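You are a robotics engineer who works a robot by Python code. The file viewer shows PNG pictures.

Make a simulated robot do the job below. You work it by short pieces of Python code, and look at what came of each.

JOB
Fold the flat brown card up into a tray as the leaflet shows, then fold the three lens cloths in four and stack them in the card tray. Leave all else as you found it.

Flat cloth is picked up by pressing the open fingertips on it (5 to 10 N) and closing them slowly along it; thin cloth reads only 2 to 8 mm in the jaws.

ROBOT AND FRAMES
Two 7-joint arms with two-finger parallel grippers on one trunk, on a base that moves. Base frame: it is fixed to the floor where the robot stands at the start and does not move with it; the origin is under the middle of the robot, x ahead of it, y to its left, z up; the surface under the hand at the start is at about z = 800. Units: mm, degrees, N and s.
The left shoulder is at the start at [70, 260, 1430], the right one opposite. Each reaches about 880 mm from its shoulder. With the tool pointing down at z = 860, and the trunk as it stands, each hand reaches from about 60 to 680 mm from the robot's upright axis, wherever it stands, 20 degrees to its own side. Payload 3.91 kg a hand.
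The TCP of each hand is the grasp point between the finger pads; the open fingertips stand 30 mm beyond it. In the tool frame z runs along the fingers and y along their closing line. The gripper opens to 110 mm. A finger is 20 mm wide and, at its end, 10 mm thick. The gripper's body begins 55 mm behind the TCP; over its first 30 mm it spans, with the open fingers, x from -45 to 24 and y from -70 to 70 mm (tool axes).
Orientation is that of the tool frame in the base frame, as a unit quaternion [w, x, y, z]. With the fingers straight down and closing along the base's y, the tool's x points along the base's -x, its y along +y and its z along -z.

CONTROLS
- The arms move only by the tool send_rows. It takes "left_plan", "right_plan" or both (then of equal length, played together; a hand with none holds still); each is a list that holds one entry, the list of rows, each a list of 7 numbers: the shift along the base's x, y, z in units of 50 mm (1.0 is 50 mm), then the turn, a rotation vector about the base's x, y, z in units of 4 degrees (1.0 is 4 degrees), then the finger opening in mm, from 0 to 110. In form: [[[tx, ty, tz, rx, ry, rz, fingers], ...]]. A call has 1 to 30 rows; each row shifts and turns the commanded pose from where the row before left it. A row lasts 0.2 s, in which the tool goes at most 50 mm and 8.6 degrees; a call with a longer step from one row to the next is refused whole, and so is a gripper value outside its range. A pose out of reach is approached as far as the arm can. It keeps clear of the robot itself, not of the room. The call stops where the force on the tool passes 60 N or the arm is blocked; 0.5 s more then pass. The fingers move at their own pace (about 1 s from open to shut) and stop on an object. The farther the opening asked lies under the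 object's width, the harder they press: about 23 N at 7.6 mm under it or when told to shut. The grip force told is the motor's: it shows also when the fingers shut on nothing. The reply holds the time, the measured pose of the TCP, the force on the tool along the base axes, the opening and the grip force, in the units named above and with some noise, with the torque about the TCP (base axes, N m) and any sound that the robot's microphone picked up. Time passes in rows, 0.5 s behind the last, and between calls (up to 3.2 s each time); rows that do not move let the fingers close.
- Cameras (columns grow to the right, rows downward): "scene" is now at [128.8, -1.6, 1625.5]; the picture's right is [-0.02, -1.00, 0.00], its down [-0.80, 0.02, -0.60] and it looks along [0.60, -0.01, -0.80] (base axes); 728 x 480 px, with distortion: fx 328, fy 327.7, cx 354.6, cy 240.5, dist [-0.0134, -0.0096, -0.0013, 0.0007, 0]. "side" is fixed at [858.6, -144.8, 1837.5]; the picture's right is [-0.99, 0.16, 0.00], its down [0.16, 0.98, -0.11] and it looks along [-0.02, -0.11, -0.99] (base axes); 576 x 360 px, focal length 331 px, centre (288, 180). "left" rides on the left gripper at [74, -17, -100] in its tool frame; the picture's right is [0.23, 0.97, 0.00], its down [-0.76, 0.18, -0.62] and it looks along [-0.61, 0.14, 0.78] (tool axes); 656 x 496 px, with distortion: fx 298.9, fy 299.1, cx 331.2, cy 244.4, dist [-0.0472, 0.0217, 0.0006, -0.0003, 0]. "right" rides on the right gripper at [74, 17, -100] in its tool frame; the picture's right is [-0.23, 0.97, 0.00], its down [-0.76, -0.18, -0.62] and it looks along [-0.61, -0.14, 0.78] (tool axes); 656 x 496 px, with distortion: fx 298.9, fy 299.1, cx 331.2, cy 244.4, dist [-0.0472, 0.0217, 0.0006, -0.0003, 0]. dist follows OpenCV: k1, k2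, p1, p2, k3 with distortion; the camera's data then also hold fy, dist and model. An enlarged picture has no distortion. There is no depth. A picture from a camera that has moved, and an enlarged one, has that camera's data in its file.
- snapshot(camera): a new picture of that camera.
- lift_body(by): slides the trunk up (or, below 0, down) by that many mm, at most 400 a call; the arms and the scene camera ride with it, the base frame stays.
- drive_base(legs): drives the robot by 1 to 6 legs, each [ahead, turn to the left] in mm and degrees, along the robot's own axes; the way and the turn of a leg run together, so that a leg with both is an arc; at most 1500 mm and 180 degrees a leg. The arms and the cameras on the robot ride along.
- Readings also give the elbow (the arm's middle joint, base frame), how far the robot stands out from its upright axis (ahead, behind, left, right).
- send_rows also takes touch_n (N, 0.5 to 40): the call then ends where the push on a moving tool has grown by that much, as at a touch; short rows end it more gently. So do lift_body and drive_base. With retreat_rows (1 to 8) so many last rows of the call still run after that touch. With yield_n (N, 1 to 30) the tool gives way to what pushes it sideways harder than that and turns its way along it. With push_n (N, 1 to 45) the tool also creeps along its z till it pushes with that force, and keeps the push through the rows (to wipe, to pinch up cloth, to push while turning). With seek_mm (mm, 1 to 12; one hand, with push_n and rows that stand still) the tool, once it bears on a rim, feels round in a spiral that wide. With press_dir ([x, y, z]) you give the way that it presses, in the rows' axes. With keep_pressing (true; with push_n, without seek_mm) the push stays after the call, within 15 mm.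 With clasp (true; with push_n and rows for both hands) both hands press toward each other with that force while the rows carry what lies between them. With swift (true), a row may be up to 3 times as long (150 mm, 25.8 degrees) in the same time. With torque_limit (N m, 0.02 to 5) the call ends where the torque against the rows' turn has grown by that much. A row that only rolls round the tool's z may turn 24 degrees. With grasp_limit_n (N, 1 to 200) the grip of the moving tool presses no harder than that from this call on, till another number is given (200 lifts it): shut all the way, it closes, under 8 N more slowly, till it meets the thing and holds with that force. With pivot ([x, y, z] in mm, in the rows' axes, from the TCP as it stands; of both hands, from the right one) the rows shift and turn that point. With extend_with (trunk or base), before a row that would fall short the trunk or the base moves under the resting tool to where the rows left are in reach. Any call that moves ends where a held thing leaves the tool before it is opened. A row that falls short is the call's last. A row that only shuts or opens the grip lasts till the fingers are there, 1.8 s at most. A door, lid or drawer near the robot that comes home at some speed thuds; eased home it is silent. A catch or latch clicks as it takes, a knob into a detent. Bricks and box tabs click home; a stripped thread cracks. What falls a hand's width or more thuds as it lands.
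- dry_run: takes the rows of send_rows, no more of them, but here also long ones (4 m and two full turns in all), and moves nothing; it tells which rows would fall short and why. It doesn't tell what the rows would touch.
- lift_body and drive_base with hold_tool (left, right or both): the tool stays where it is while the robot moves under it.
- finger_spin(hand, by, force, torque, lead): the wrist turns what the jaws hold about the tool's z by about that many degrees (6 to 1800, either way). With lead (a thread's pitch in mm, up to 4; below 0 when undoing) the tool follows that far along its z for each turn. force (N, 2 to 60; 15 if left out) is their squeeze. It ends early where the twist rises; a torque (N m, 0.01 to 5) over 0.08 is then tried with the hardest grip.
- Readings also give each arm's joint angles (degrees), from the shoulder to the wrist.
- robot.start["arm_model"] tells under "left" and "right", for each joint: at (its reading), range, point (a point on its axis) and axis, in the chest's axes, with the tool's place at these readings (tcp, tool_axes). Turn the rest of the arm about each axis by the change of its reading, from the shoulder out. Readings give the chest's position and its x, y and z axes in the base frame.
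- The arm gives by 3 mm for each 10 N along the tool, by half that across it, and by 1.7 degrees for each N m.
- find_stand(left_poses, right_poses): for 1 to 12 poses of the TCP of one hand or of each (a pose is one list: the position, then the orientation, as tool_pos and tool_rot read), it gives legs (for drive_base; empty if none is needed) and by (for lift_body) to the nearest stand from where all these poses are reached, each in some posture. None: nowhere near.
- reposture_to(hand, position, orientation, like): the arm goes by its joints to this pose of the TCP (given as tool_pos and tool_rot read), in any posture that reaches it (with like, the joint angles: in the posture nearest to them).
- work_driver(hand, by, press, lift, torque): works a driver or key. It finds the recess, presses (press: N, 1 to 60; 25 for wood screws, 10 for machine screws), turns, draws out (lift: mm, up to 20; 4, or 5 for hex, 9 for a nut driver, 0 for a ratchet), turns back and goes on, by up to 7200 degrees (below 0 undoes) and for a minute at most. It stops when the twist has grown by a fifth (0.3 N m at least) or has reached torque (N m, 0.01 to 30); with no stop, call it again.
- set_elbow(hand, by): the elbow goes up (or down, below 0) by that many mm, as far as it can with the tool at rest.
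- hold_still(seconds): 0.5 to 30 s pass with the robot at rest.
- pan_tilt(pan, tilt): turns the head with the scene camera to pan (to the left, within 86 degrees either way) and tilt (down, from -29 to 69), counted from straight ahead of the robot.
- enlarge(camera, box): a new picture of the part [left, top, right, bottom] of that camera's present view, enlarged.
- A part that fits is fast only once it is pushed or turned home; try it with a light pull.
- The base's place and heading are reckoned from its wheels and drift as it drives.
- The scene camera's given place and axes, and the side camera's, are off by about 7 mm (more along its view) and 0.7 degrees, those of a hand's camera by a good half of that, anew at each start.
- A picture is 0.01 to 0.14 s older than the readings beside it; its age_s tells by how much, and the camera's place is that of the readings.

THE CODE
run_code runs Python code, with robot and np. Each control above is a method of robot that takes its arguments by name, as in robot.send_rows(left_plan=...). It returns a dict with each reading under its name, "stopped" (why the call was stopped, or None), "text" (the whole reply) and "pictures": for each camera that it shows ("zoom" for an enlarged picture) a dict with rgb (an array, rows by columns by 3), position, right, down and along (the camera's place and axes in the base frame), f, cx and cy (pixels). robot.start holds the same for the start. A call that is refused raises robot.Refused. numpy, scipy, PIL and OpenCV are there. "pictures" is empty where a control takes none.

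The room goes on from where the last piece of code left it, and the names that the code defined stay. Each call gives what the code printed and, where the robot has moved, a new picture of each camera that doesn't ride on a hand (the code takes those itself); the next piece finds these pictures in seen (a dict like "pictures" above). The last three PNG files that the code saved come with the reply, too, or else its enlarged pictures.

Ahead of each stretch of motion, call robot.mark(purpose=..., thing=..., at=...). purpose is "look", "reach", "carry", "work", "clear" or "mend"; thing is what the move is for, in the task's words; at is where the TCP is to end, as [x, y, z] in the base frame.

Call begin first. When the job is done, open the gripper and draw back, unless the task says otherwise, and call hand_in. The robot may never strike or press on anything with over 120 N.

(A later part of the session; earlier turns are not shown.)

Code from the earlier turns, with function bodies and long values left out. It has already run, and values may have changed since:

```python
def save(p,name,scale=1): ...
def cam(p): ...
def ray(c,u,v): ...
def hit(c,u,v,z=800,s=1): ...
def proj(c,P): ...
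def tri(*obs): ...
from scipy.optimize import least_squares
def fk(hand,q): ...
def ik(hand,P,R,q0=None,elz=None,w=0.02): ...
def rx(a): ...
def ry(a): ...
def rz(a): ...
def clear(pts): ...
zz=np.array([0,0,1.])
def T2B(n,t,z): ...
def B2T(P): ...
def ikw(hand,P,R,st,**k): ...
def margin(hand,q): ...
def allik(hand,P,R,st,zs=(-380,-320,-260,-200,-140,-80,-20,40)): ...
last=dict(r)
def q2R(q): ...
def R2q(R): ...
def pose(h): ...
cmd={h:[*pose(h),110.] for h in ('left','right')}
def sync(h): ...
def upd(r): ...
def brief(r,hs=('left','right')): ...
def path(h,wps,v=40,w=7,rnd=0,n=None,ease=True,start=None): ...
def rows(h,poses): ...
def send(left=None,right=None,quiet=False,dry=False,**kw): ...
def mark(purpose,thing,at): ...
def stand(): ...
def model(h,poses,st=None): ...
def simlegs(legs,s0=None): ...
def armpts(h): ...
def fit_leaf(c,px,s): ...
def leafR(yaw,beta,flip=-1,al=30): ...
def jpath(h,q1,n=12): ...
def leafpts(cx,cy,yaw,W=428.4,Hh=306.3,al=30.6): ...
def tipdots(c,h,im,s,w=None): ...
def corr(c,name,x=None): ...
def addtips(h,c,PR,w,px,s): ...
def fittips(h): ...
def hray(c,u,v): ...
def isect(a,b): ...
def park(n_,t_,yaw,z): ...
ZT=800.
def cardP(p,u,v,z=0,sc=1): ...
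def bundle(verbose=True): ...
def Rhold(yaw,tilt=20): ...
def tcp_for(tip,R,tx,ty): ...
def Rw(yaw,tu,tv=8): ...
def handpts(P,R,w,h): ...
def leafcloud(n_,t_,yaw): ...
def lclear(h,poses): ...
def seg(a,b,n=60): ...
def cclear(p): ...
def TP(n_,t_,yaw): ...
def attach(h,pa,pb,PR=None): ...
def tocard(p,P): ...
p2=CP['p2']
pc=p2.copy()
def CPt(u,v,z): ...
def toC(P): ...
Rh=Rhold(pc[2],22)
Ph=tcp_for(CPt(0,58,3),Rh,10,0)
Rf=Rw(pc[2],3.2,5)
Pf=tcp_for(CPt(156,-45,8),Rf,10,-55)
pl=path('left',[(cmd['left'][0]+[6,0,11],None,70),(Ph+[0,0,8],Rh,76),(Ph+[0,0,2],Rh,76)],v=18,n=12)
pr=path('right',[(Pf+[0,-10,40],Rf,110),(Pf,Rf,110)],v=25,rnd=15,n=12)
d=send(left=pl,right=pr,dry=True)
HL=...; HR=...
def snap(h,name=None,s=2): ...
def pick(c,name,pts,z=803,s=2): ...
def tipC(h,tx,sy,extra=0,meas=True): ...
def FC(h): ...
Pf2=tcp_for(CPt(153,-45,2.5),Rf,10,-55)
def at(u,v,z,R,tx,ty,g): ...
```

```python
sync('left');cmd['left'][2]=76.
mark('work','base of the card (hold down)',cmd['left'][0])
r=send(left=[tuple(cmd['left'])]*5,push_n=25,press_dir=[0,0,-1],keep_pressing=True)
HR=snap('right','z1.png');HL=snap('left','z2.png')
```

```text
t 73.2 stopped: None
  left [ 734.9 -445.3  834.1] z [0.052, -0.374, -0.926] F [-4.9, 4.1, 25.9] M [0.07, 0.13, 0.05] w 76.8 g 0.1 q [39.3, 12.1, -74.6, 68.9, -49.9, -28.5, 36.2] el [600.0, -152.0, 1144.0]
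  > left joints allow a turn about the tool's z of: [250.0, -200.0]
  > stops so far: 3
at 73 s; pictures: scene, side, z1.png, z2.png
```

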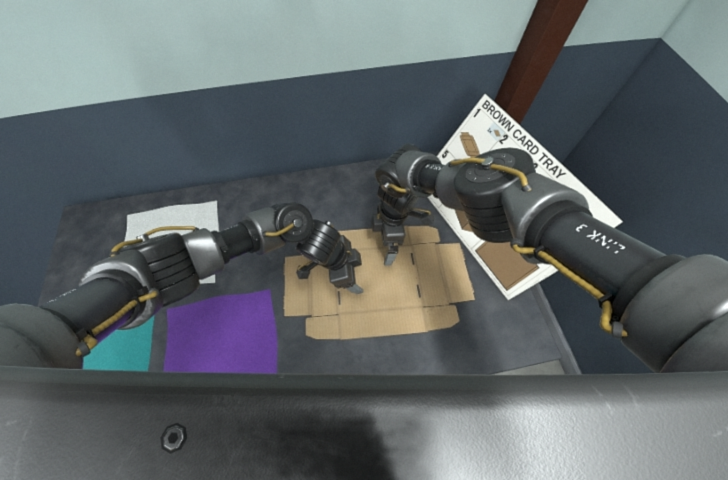

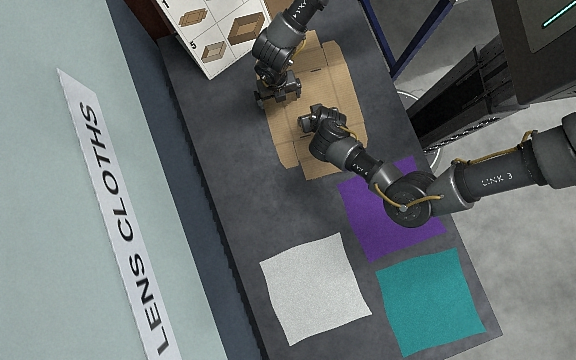

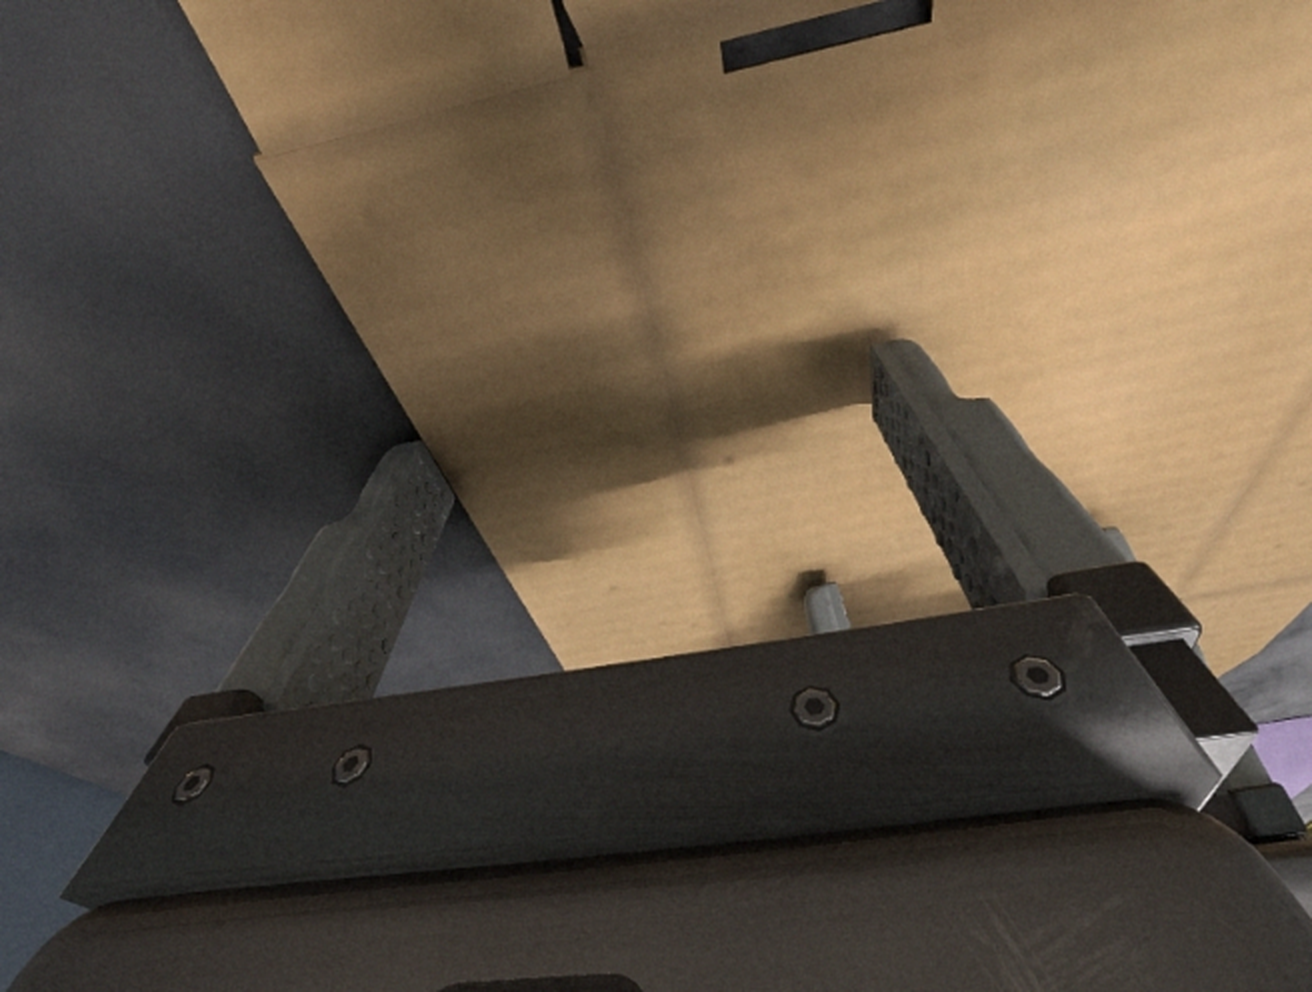

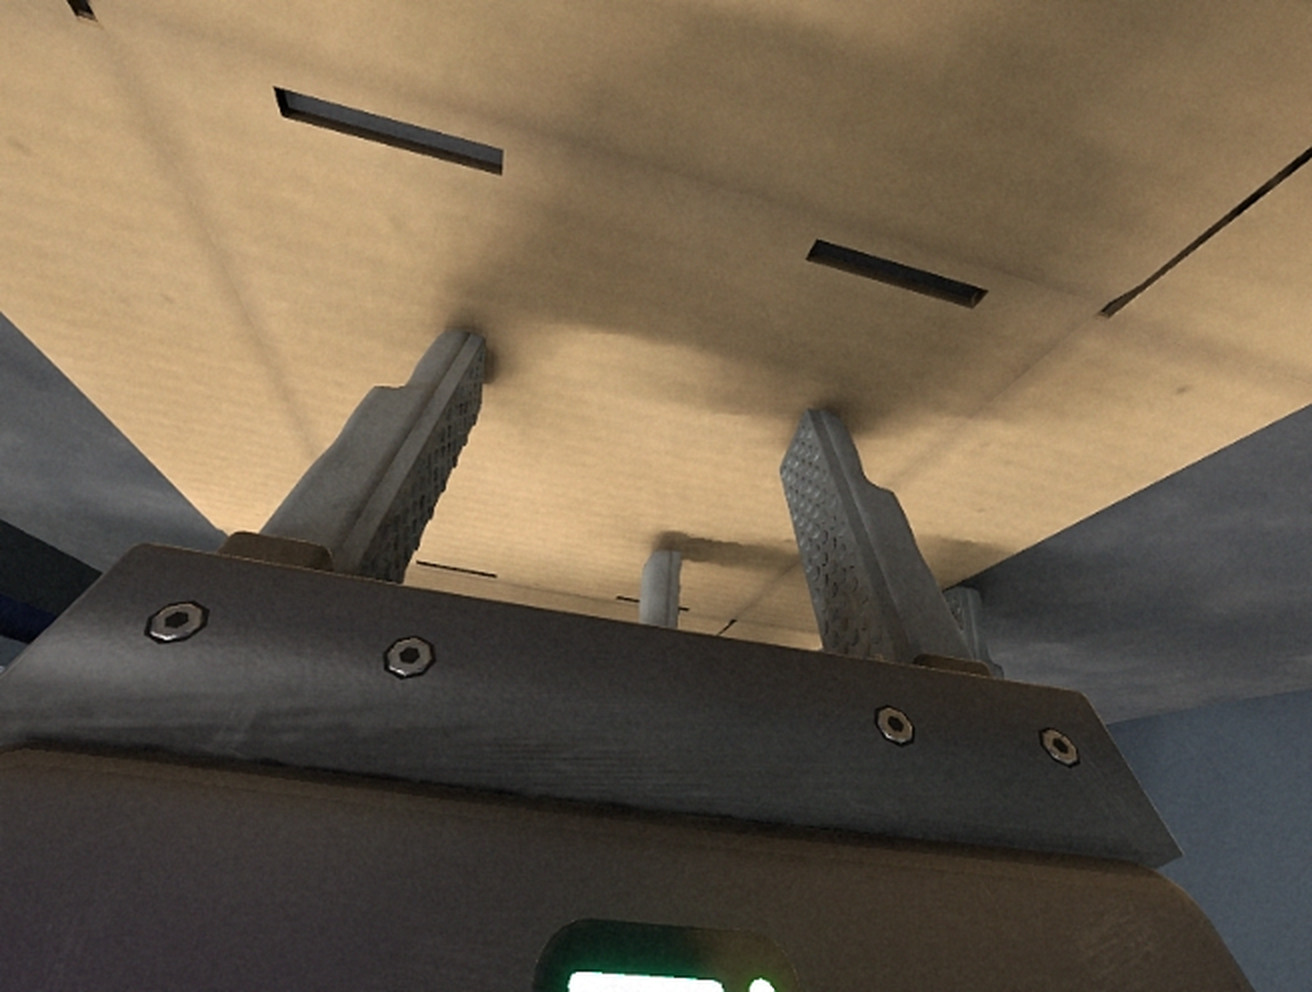

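```python
def fitpose(obs,z=803):
    U=[];W=[]
    for c,name,s,px in obs:
        cc=corr(c,name)
        for uv,p in px.items(): U.append(uv[:2]);W.append(hit(cc,*p,z if len(uv)==2 else ZT+uv[2],s)[:2])
    U=np.array(U,float);W=np.array(W)
    s=least_squares(lambda x:(U@rz(x[2])[:2,:2].T+x[:2]-W).ravel(),pc);print('pose',np.round(s.x,2).tolist(),'res',np.round(s.fun,1).tolist());return s.x
pc=fitpose([(HR,'right',2,{(149,-105.1):(254,157),(63.2,-103.4):(720,42),(63.2,-98.8):(724,73),(27.7,-98.8):(932,22)}),(HL,'left',2,{(-63.2,103.4):(274,86),(-63.2,98.8):(281,117),(-27.7,103.4):(503,149),(-27.7,98.8):(502,175),(27.7,103.4):(818,239),(27.7,98.8):(806,260),(63.2,103.4):(988,291),(63.2,98.8):(975,308)})])
sync('right');cmd['right'][2]=110.
t0=tipC('right',10,-1);print('pad',t0,tipC('right',-10,-1))
Rf=Rw(pc[2],3.2,5);UH=87.3
def arc(th,pre,t0=t0,sg=1): 
    R_=abs(t0[0])-UH-pre;return (sg*(UH+R_*np.cos(np.radians(th))),t0[1],t0[2]+R_*np.sin(np.radians(th)))
r=send(right=[at(*arc(0,pr_),Rf,10,-55,110) for pr_ in (0.8,1.5,1.8,1.8)]);print(FC('right'),FC('left'),tipC('right',10,-1))
r=send(right=[at(*arc(th,1.8),Rf,10,-55,110) for th in (1,2.5,4.5,7,10,13,15)]);print(FC('right'),FC('left'),tipC('right',10,-1))
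HR=snap('right','z1.png');HL=snap('left','z2.png')
```

```text
pose [734.27, -506.46, 6.69] res [0.4, 0.4, -0.6, 0.3, -0.6, 0.4, -0.3, 0.2, -0.6, -0.6, -0.2, -0.3, 0.1, -0.4, 0.2, -0.3, 0.3, -0.1, 0.3, 0.1, 0.7, 0.4, 0.3, 0.0]
pad [149.8 -39.6   2.8] [149.3 -19.7   4.5]
t 74.3 stopped: None
  right [ 833.7 -528.   836.8] z [-0.061, 0.079, -0.995] F [6.8, 0.7, 0.0] M [0.04, -0.21, 0.03] w 110.0 g 0.2 q [61.4, -6.9, -118.7, 30.3, -52.3, 10.3, 40.9] el [685.0, -648.0, 1238.0]
  > right joints allow a turn about the tool's z of: [240.0, -240.0]
  > stops so far: 3
[ 6.8 -0.1  0. ] [-4.7  4.1 25.8] [149.6 -40.3   3.3]
t 76.7 stopped: None
  right [ 830.6 -528.2  851.8] z [-0.072, 0.078, -0.994] F [-0.1, -0.1, 0.0] M [0.01, -0.02, -0.01] w 109.8 g 0.1 q [63.4, -4.3, -116.0, 37.2, -54.3, 7.2, 42.6] el [695.0, -665.0, 1250.0]
  > right joints allow a turn about the tool's z of: [240.0, -240.0]
  > stops so far: 3
[-0.1 -0.1  0. ] [-3.5  3.7 24.2] [146.  -40.2  17.7]
at 77 s; pictures: scene, side, z1.png, z2.png
```

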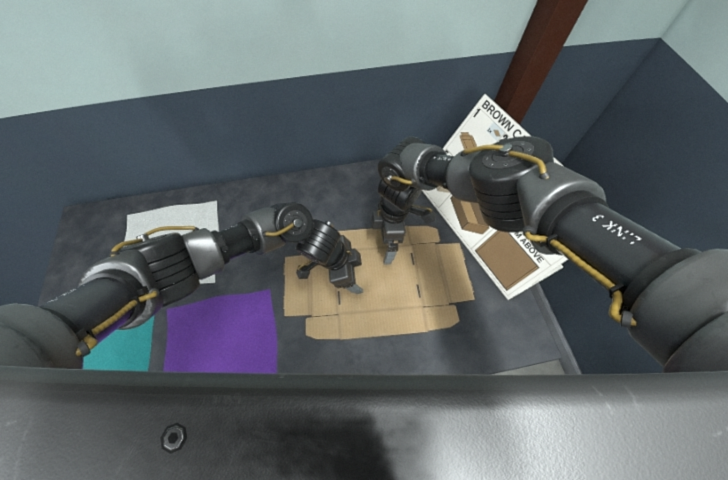

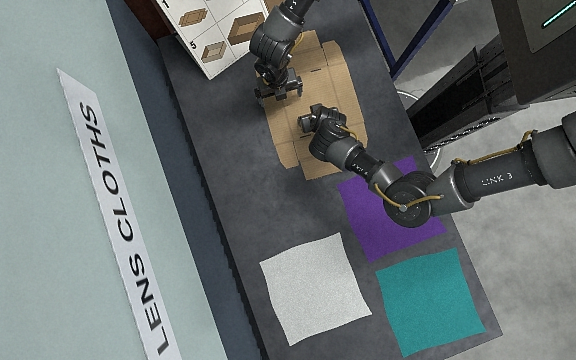

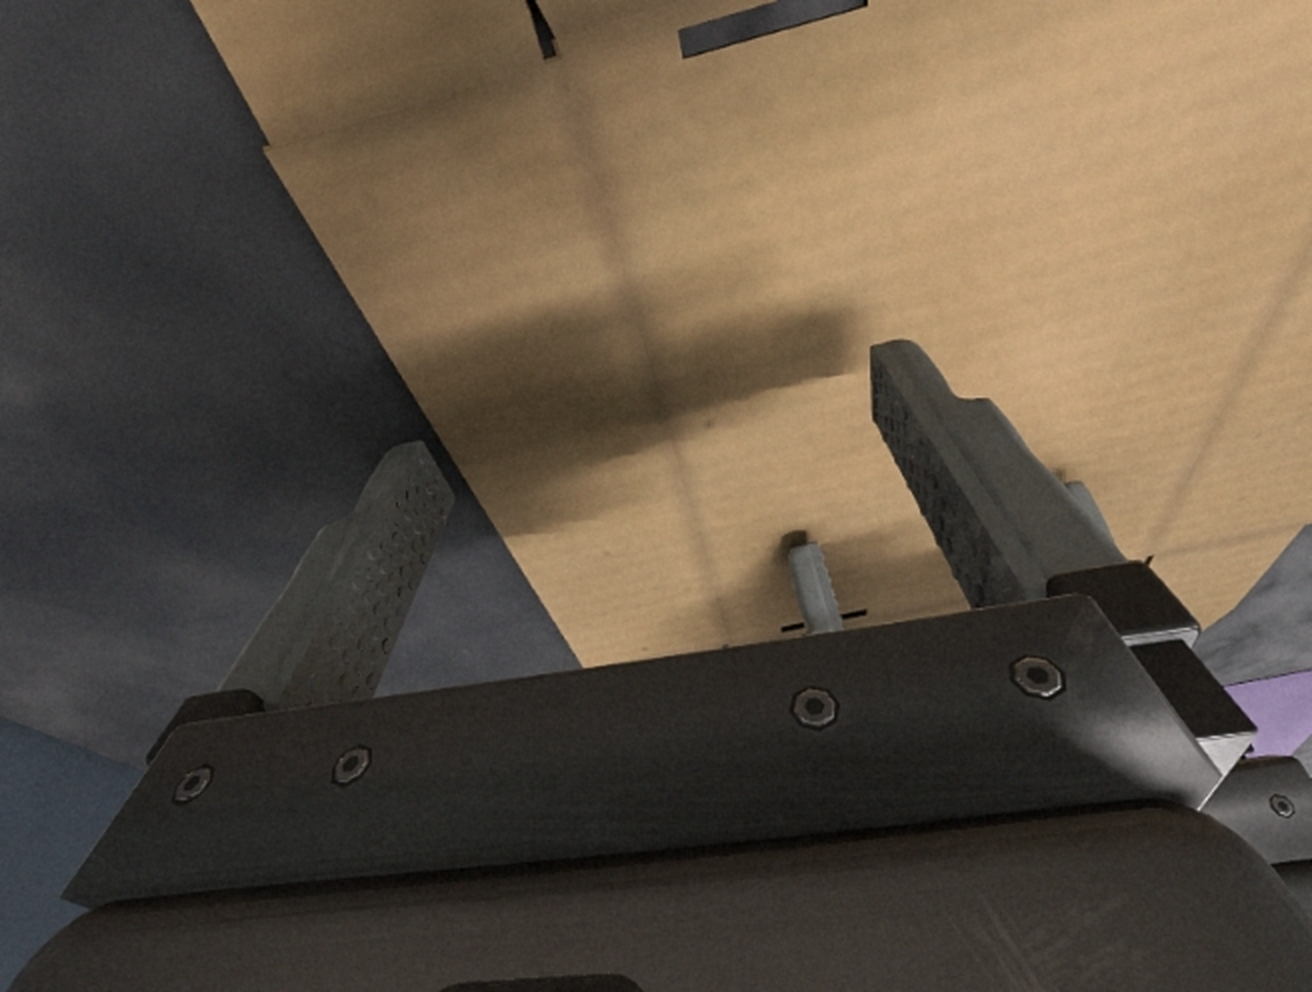

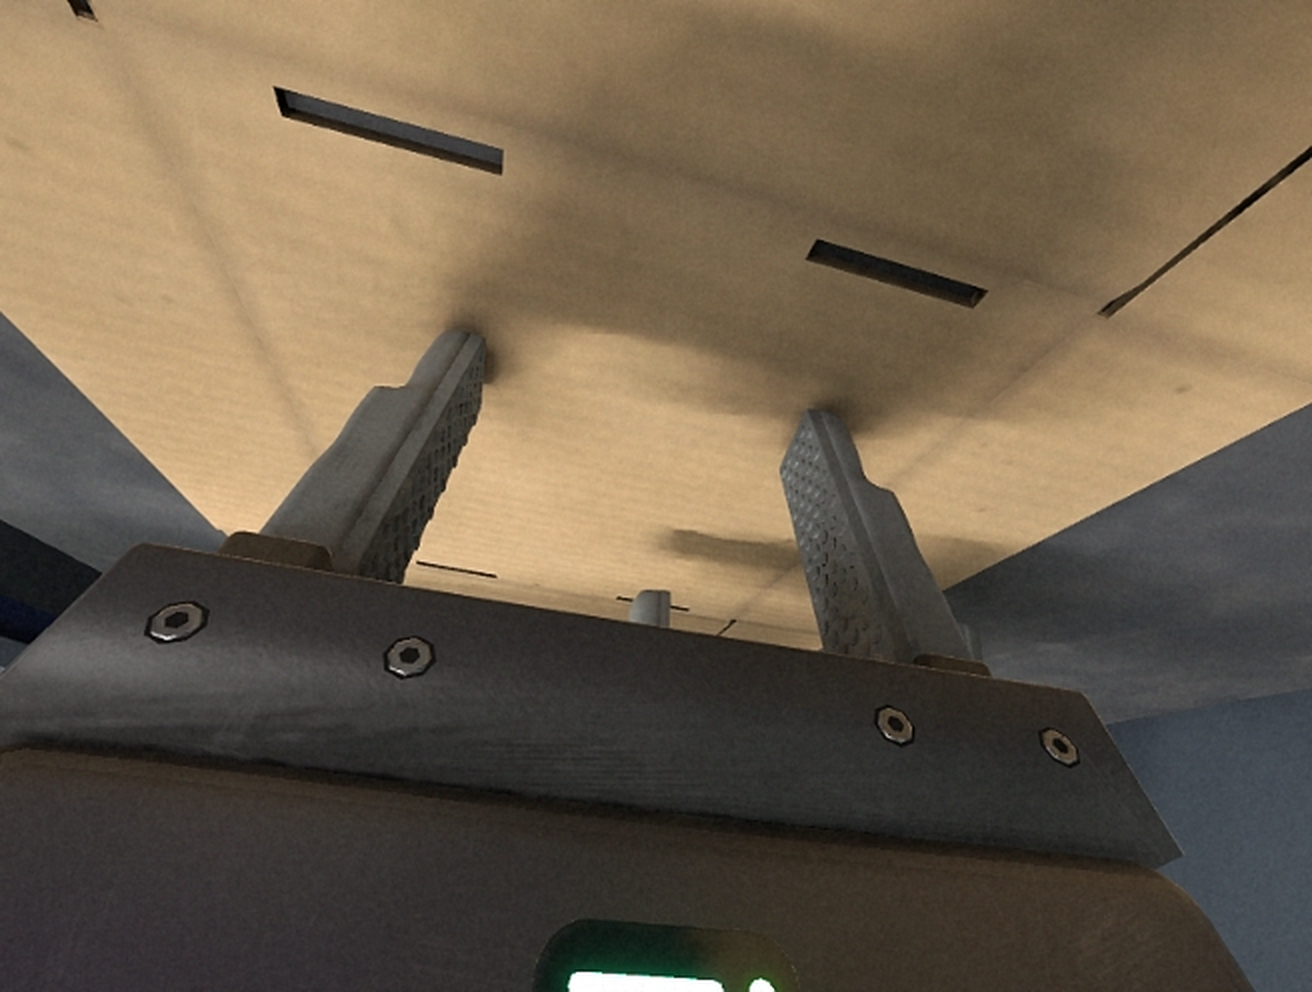

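```python
mark('mend','far long wall of the card (pad slipped off its edge)',at(153,-40,1,Rf,10,-55,110)[0])
send(right=path('right',[at(153.5,-40,12,Rf,10,-55,110),at(153.5,-40,3,Rf,10,-55,110)],v=6),quiet=True)
r=send(right=path('right',[at(153.5,-40,-2,Rf,10,-55,110)],v=0.8,ease=False),touch_n=2.5,quiet=True);print(r['stopped'],FC('right'),tipC('right',10,-1))
z0=tipC('right',10,-1)[2]
r=send(right=[at(u_,-40,z0-0.3,Rf,10,-55,110) for u_ in (152,150.5,149,148,147.5,147.5)],quiet=True);print(FC('right'),FC('left'),tipC('right',10,-1),last['right_ft_torque'])
t0=np.array([149.6,-40,z0-0.3])
mark('work','far long wall of the card (fold up)',at(*arc(10,2.2,t0),Rf,10,-55,110)[0])
r=send(right=[at(*arc(th,2.2,t0),Rf,10,-55,110) for th in (1,2.5,4.5,6.5,8)],quiet=True);print(FC('right'),FC('left'),tipC('right',10,-1))
HR=snap('right','z1.png');HL=snap('left','z2.png')
```

```text
stopped in row 3 (right hand): the force on the tool changed by as much as was asked; the commanded pose now lies on the row's line, as far along as the tool got [-0.  -0.3  0.3] [153.8 -40.5   1.1]
[ 3.7 -0.8 -0.1] [-3.7  4.1 24.7] [149.7 -40.5   1.7] [0.08, -0.11, -0.03]
[-0.  -0.2  0.2] [-3.3  4.5 24. ] [146.6 -39.8   9.1]
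at 82 s; pictures: scene, side, z1.png, z2.png
```

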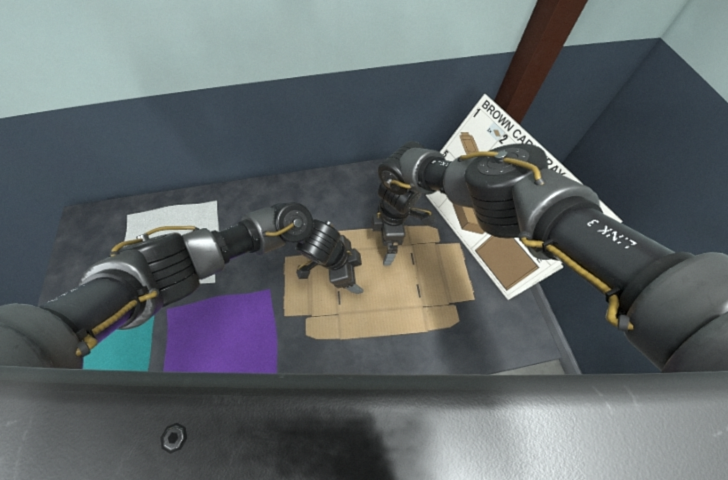

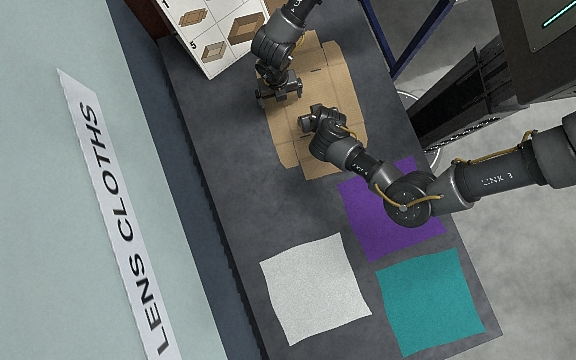

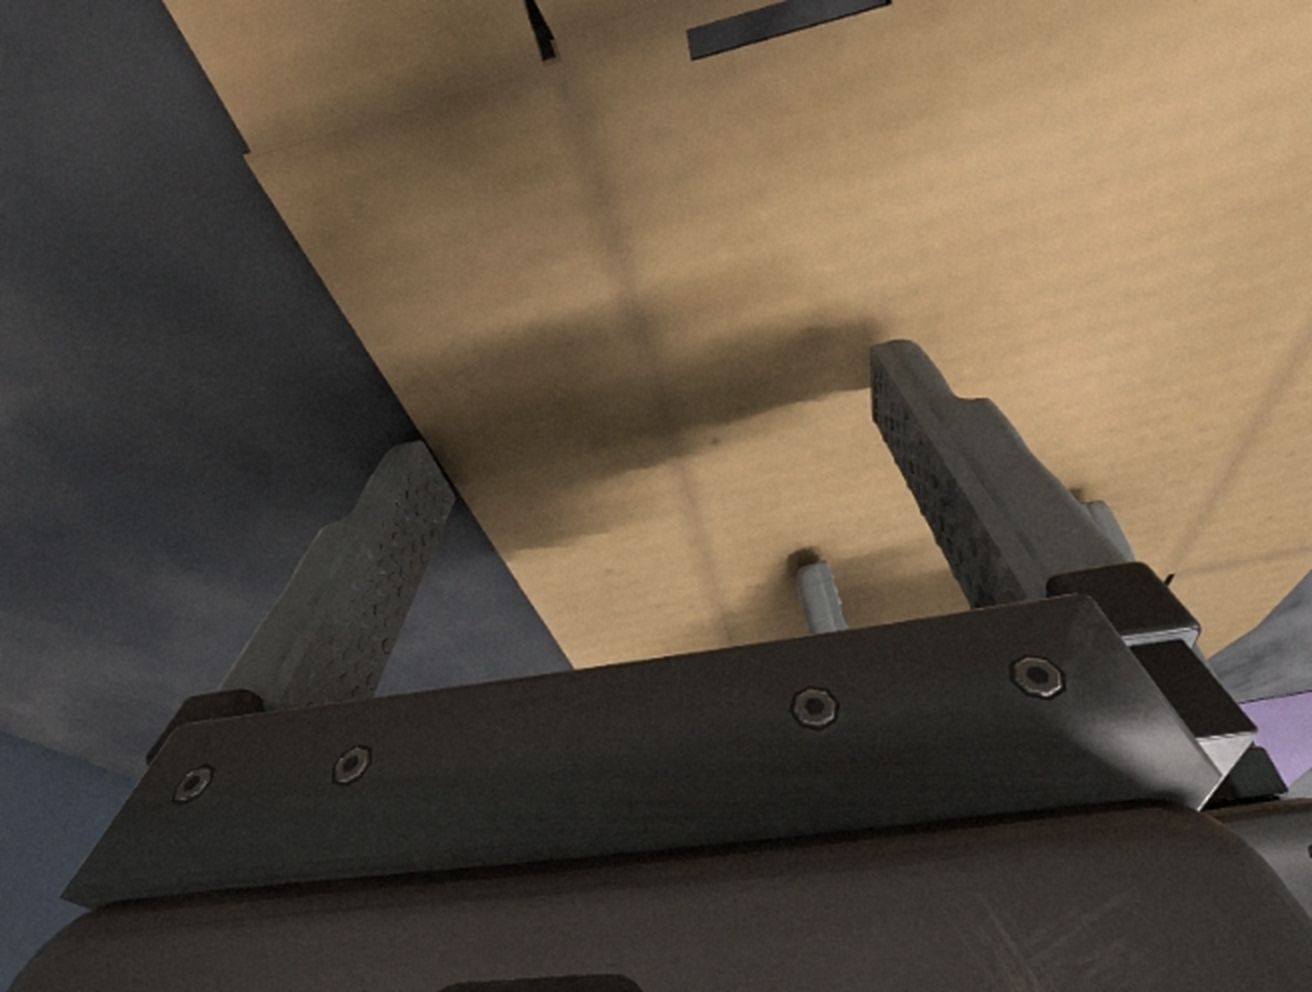

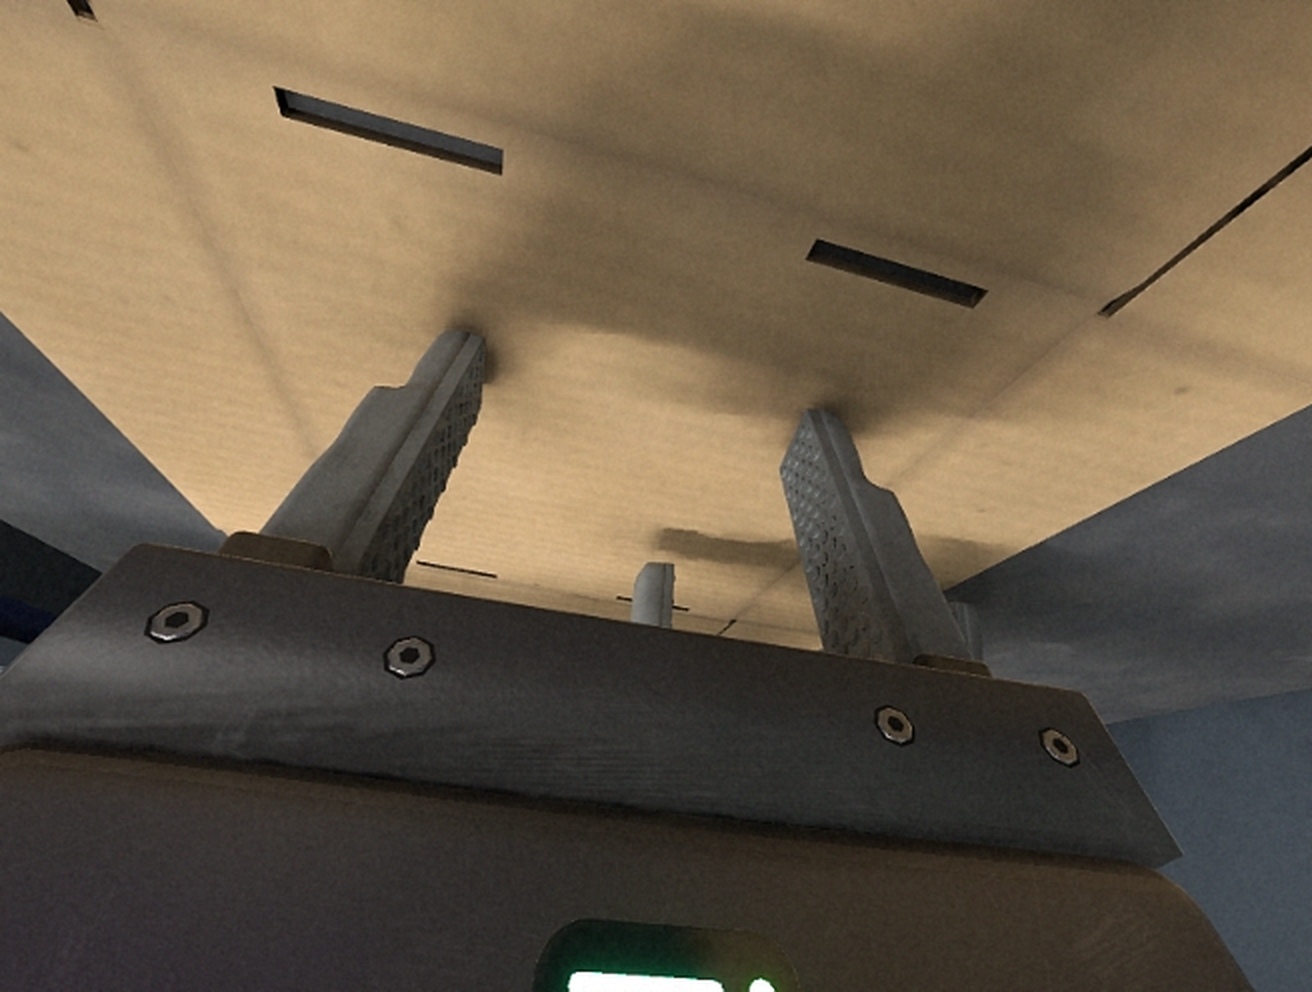

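```python
mark('mend','far long wall of the card (pad slipped off its edge)',at(150,-35,1,Rf,10,-55,110)[0])
sync('left');cmd['left'][2]=76.
r=send(left=[tuple(cmd['left'])]*3,push_n=38,press_dir=[0,0,-1],keep_pressing=True,quiet=True)
sync('right');cmd['right'][2]=110.;print(tipC('right',10,-1))
send(right=path('right',[at(152.5,-35,7,Rf,10,-55,110),at(152,-35,1.5,Rf,10,-55,110),at(151.5,-35,-0.6,Rf,10,-55,110),at(148.5,-35,-0.6,Rf,10,-55,110)],v=2.5,ease=False),quiet=True)
def rep(h='right',tx=10,sy=-1): print('stop',last['stopped'],'| tip',tipC(h,tx,sy),'F',FC(h),'M',last[h+'_ft_torque'],'other',FC('left' if h=='right' else 'right'))
rep()
eu=rz(pc[2])@[1,0,0];ev=rz(pc[2])@[0,1,0]
def rel(h,d,**kw):
    P,R,g=cmd[h];o=[]
    for x in d: P=P+rz(pc[2])@np.array(x,float);o.append((P,R,g))
    return send(**{h:o},quiet=True,**kw)
mark('work','far long wall of the card (fold up)',at(148,-35,6,Rf,10,-55,110)[0])
r=rel('right',[(0,0,0)]*5+[(0,0,.7)]*5,push_n=13,press_dir=[*map(float,-eu)]);rep()
HR=snap('right','z1.png');HL=snap('left','z2.png')
```

```text
[145.8 -39.9   9.6]
stop None | tip [150.6 -35.4   1. ] F [ 0.8 -0.1  4.4] M [0.01, -0.28, -0.02] other [-5.4  7.7 38.7]
stop None | tip [148.6 -36.4   4. ] F [10.7 -1.8 -0.1] M [0.02, -0.37, -0.1] other [-6.4  6.7 37.9]
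at 87 s; pictures: scene, side, z1.png, z2.png
```

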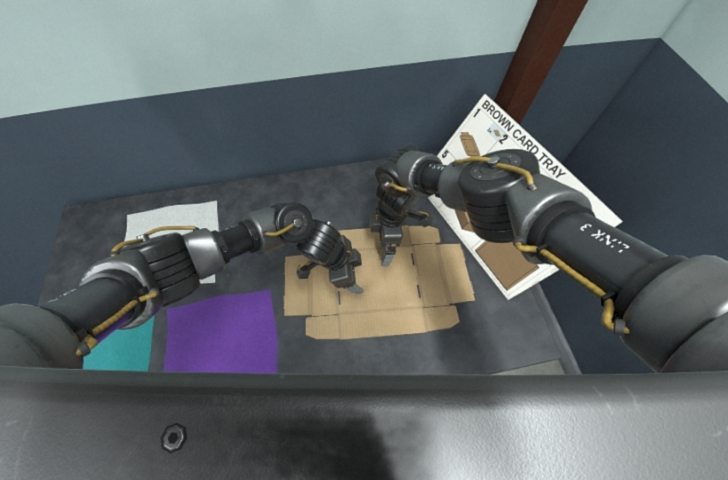

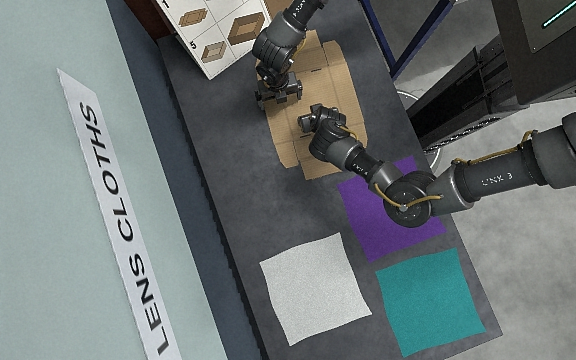

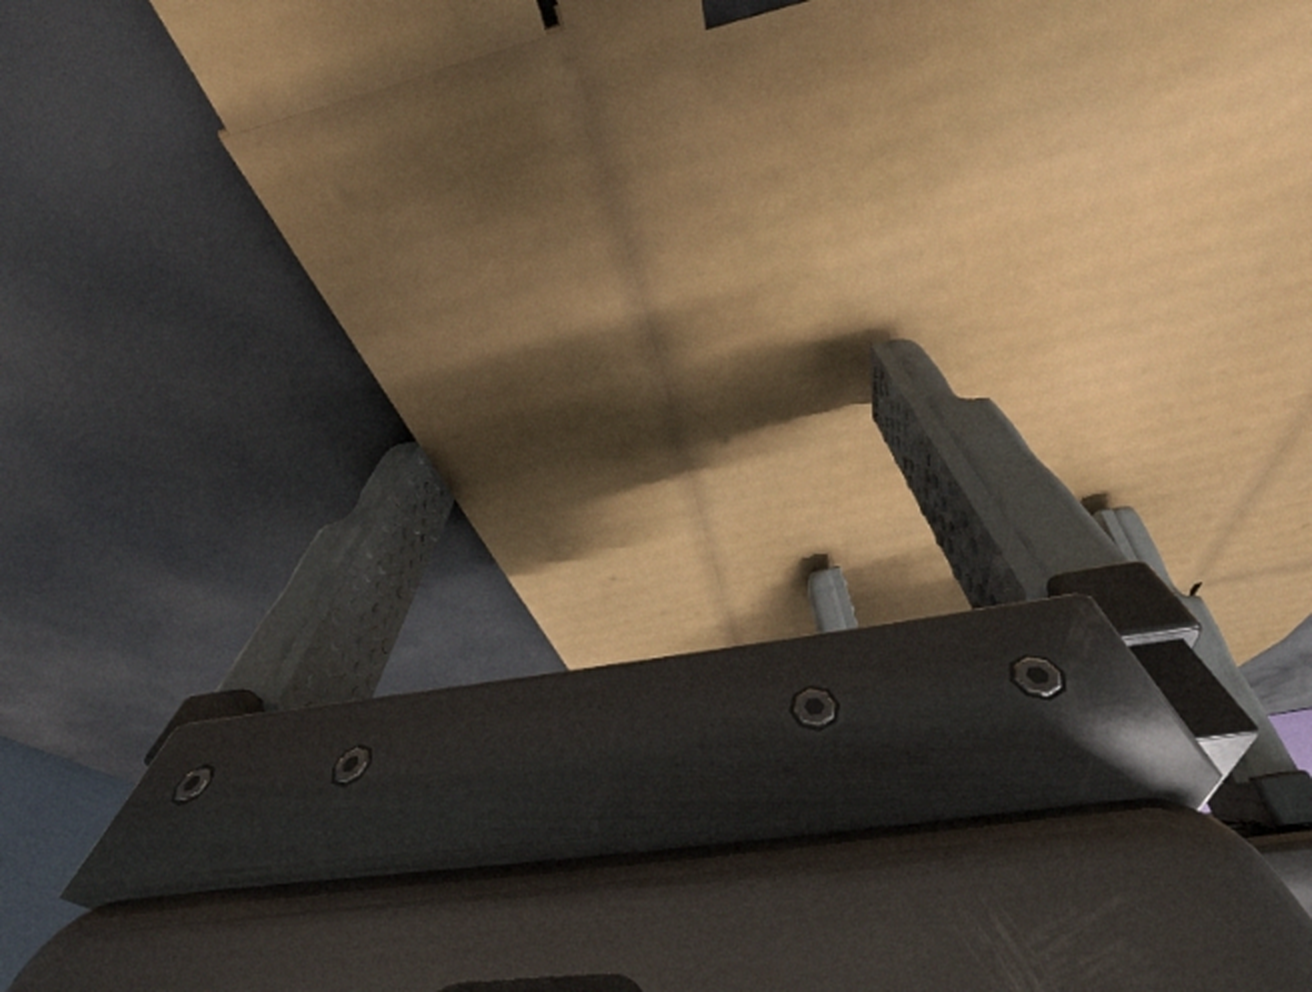

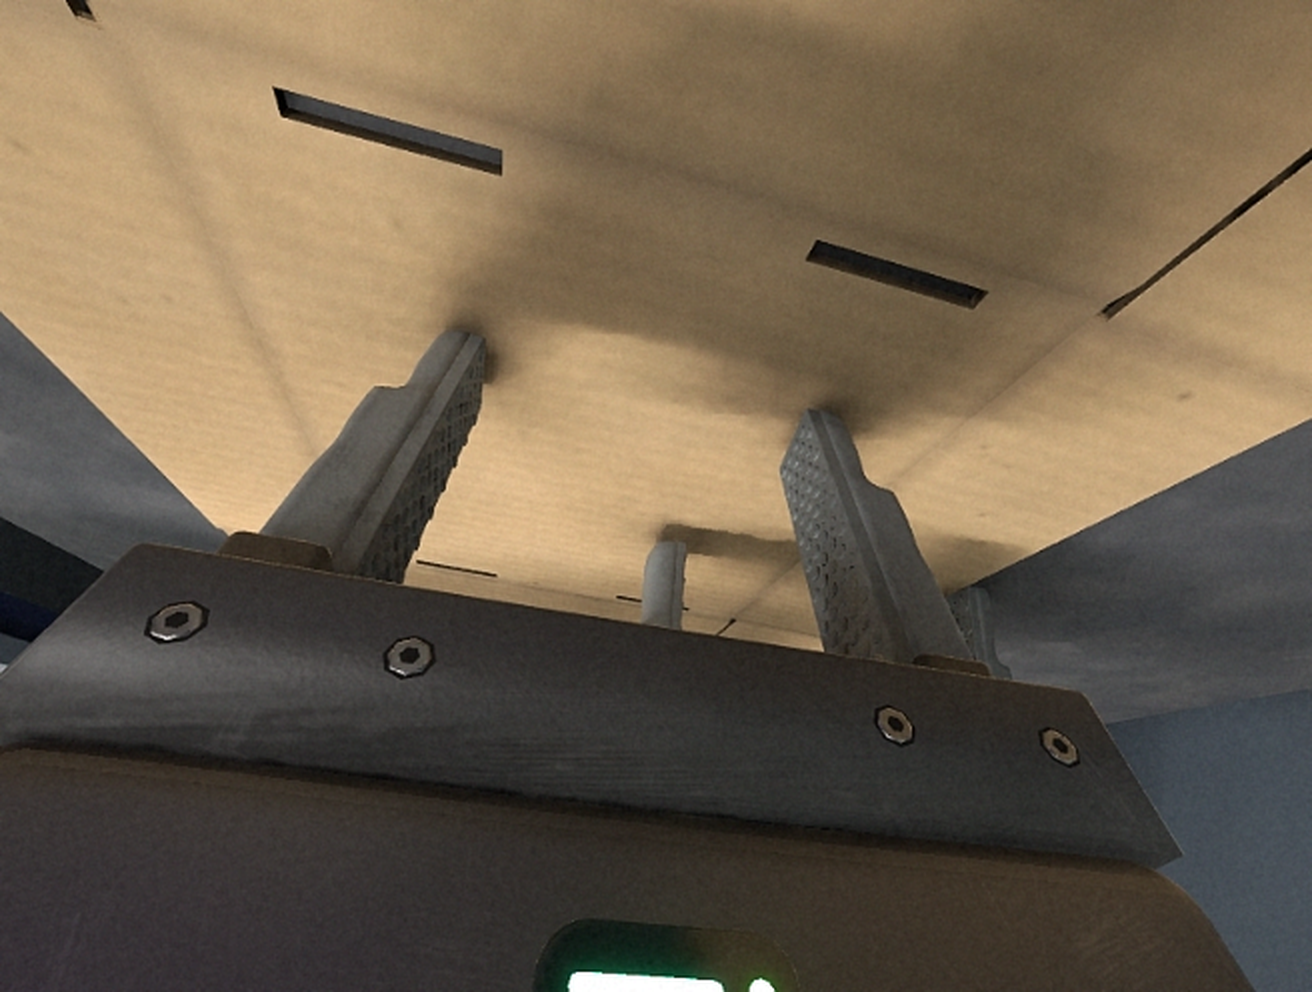

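```python
def arcsteps(ths,Rr=61.3,sg=1):
    p=[np.array([sg*Rr*np.cos(np.radians(t)),0,Rr*np.sin(np.radians(t))]) for t in ths];return [b-a for a,b in zip(p,p[1:])]
def rad(th,sg=1): return [*map(float,-(sg*eu*np.cos(np.radians(th))+zz*np.sin(np.radians(th))))]
mark('work','far long wall of the card (fold up)',at(140,-36,31,Rf,10,-55,110)[0])
r=rel('right',[(0,0,0)]*2+arcsteps([3,4,5.5,7.5,10,13,16,19,22,25,28,30]),push_n=12,press_dir=rad(12));rep()
HR=snap('right','z1.png');HL=snap('left','z2.png')
```

```text
stop None | tip [133.7 -34.4  30.7] F [-0.5 -0.1  0.2] M [0.03, -0.07, -0.01] other [-3.5  6.2 35.4]
at 90 s; pictures: scene, side, z1.png, z2.png
```

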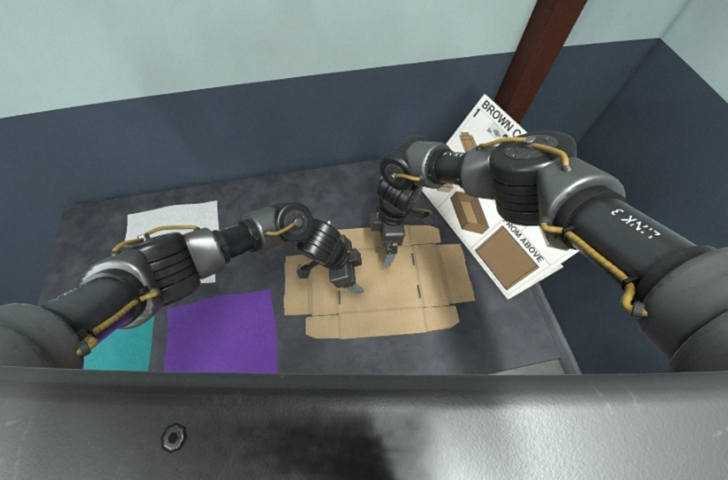

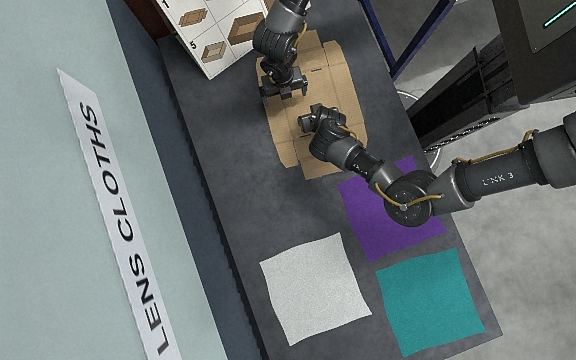

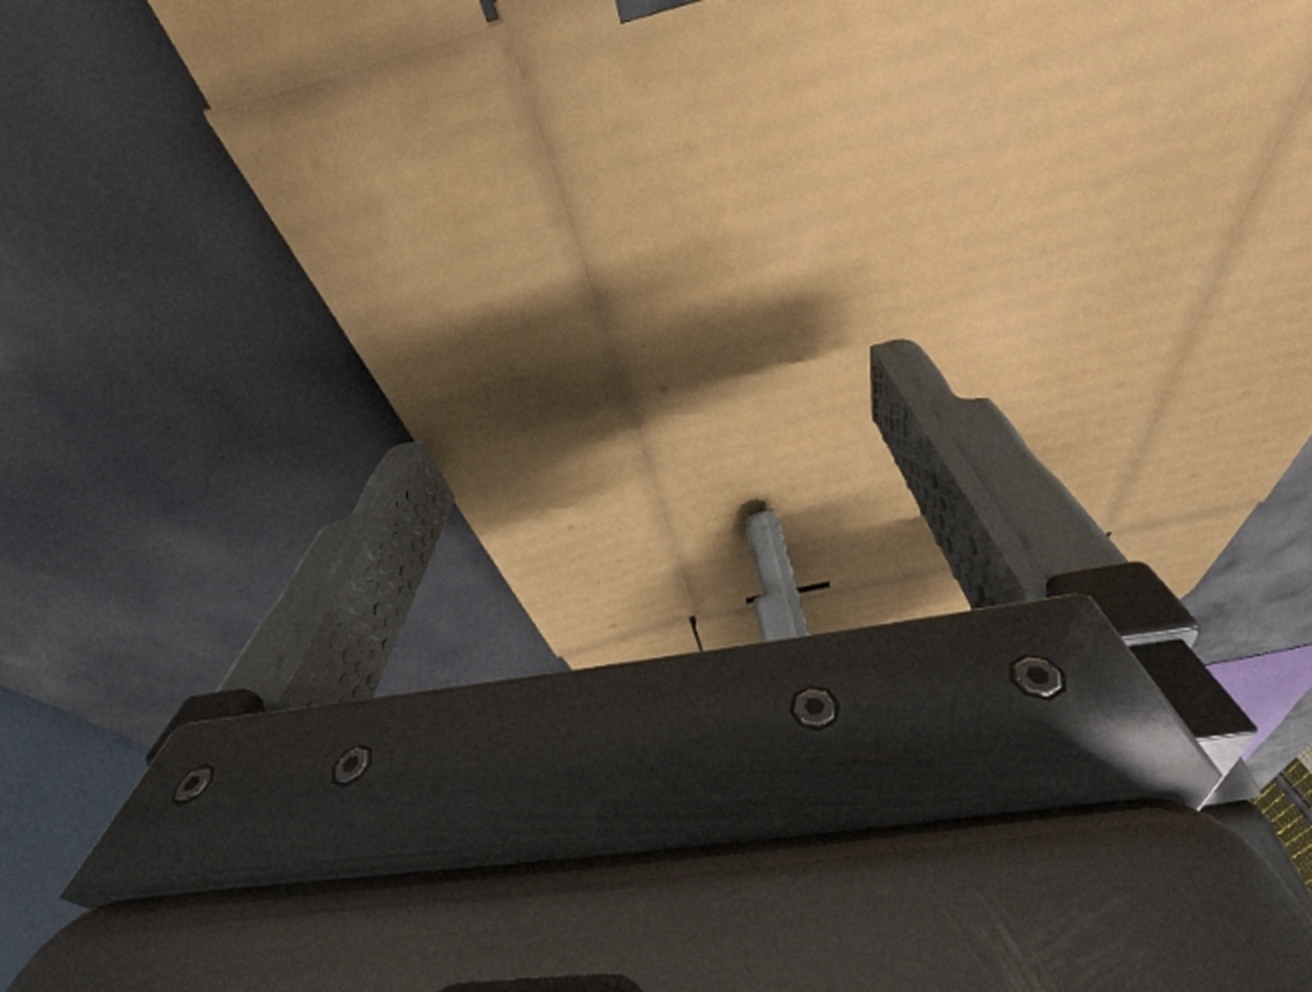

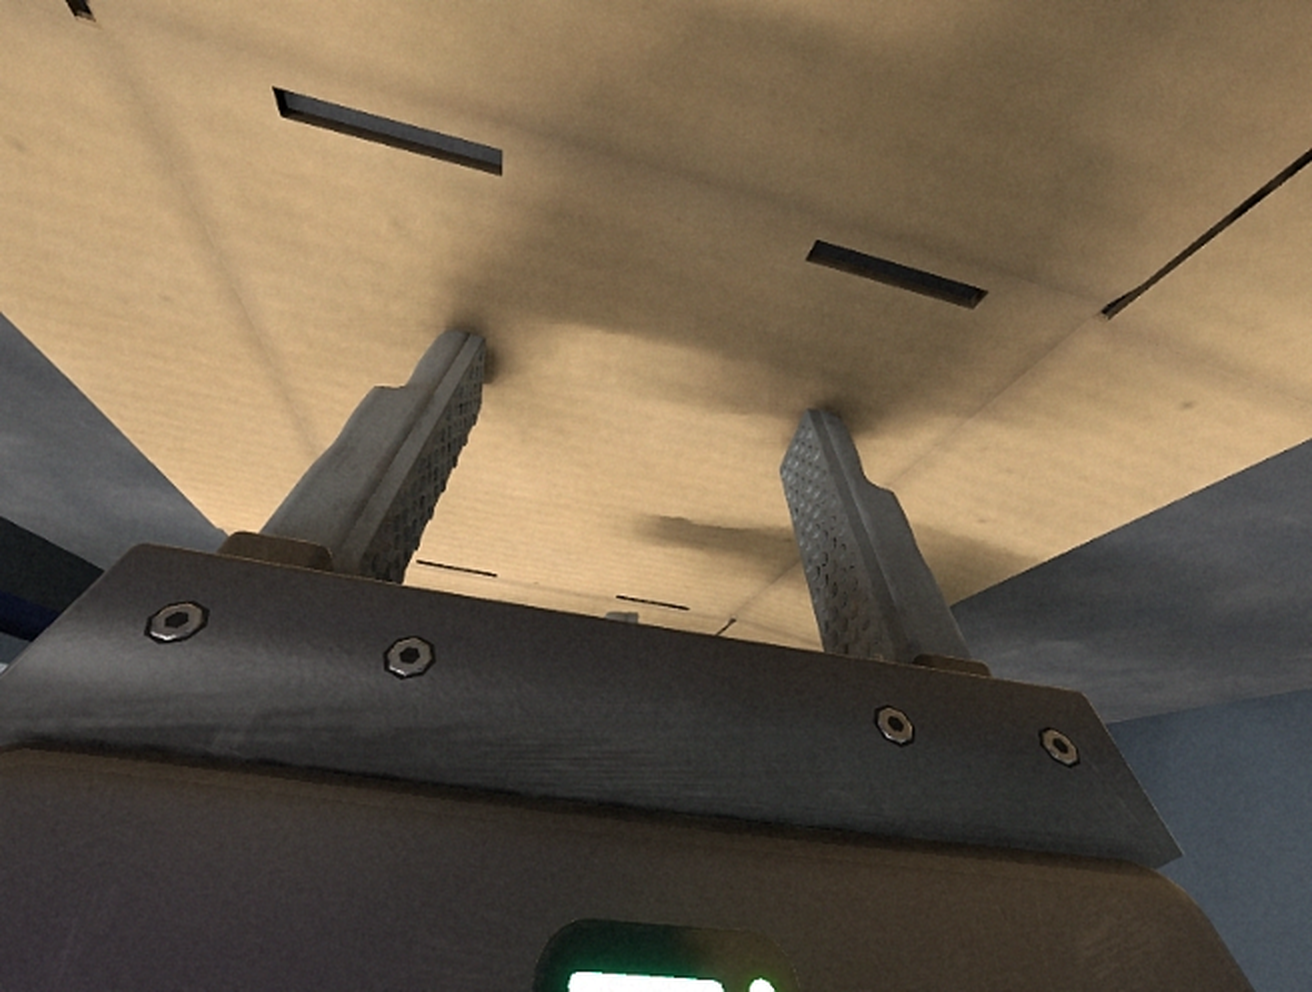

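```python
mark('mend','far long wall of the card (pad slipped off its edge)',at(150,-35,2,Rf,10,-55,110)[0])
send(right=path('right',[at(152.5,-35,24,Rf,10,-55,110),at(153,-35,12,Rf,10,-55,110),at(152.5,-35,2.0,Rf,10,-55,110),at(148.5,-35,1.6,Rf,10,-55,110)],v=6,rnd=2),quiet=True);rep()
mark('work','far long wall of the card (fold up)',at(130,-36,33,Rf,10,-55,110)[0])
r=rel('right',[(0,0,0)]*3+arcsteps([7,9,12,15,19,23,27,31,35,39,42]),push_n=8,press_dir=rad(0));rep()
HR=snap('right','z1.png');HL=snap('left','z2.png')
```

```text
stop None | tip [149.5 -35.6   1.4] F [ 0.1 -0.1  0.2] M [0.01, 0.0, 0.0] other [-4.2  5.4 37.4]
stop None | tip [134.5 -36.   34. ] F [ 4.3  0.8 -2.4] M [0.02, 0.0, 0.01] other [-5.   5.2 38.4]
at 96 s; pictures: scene, side, z1.png, z2.png
```

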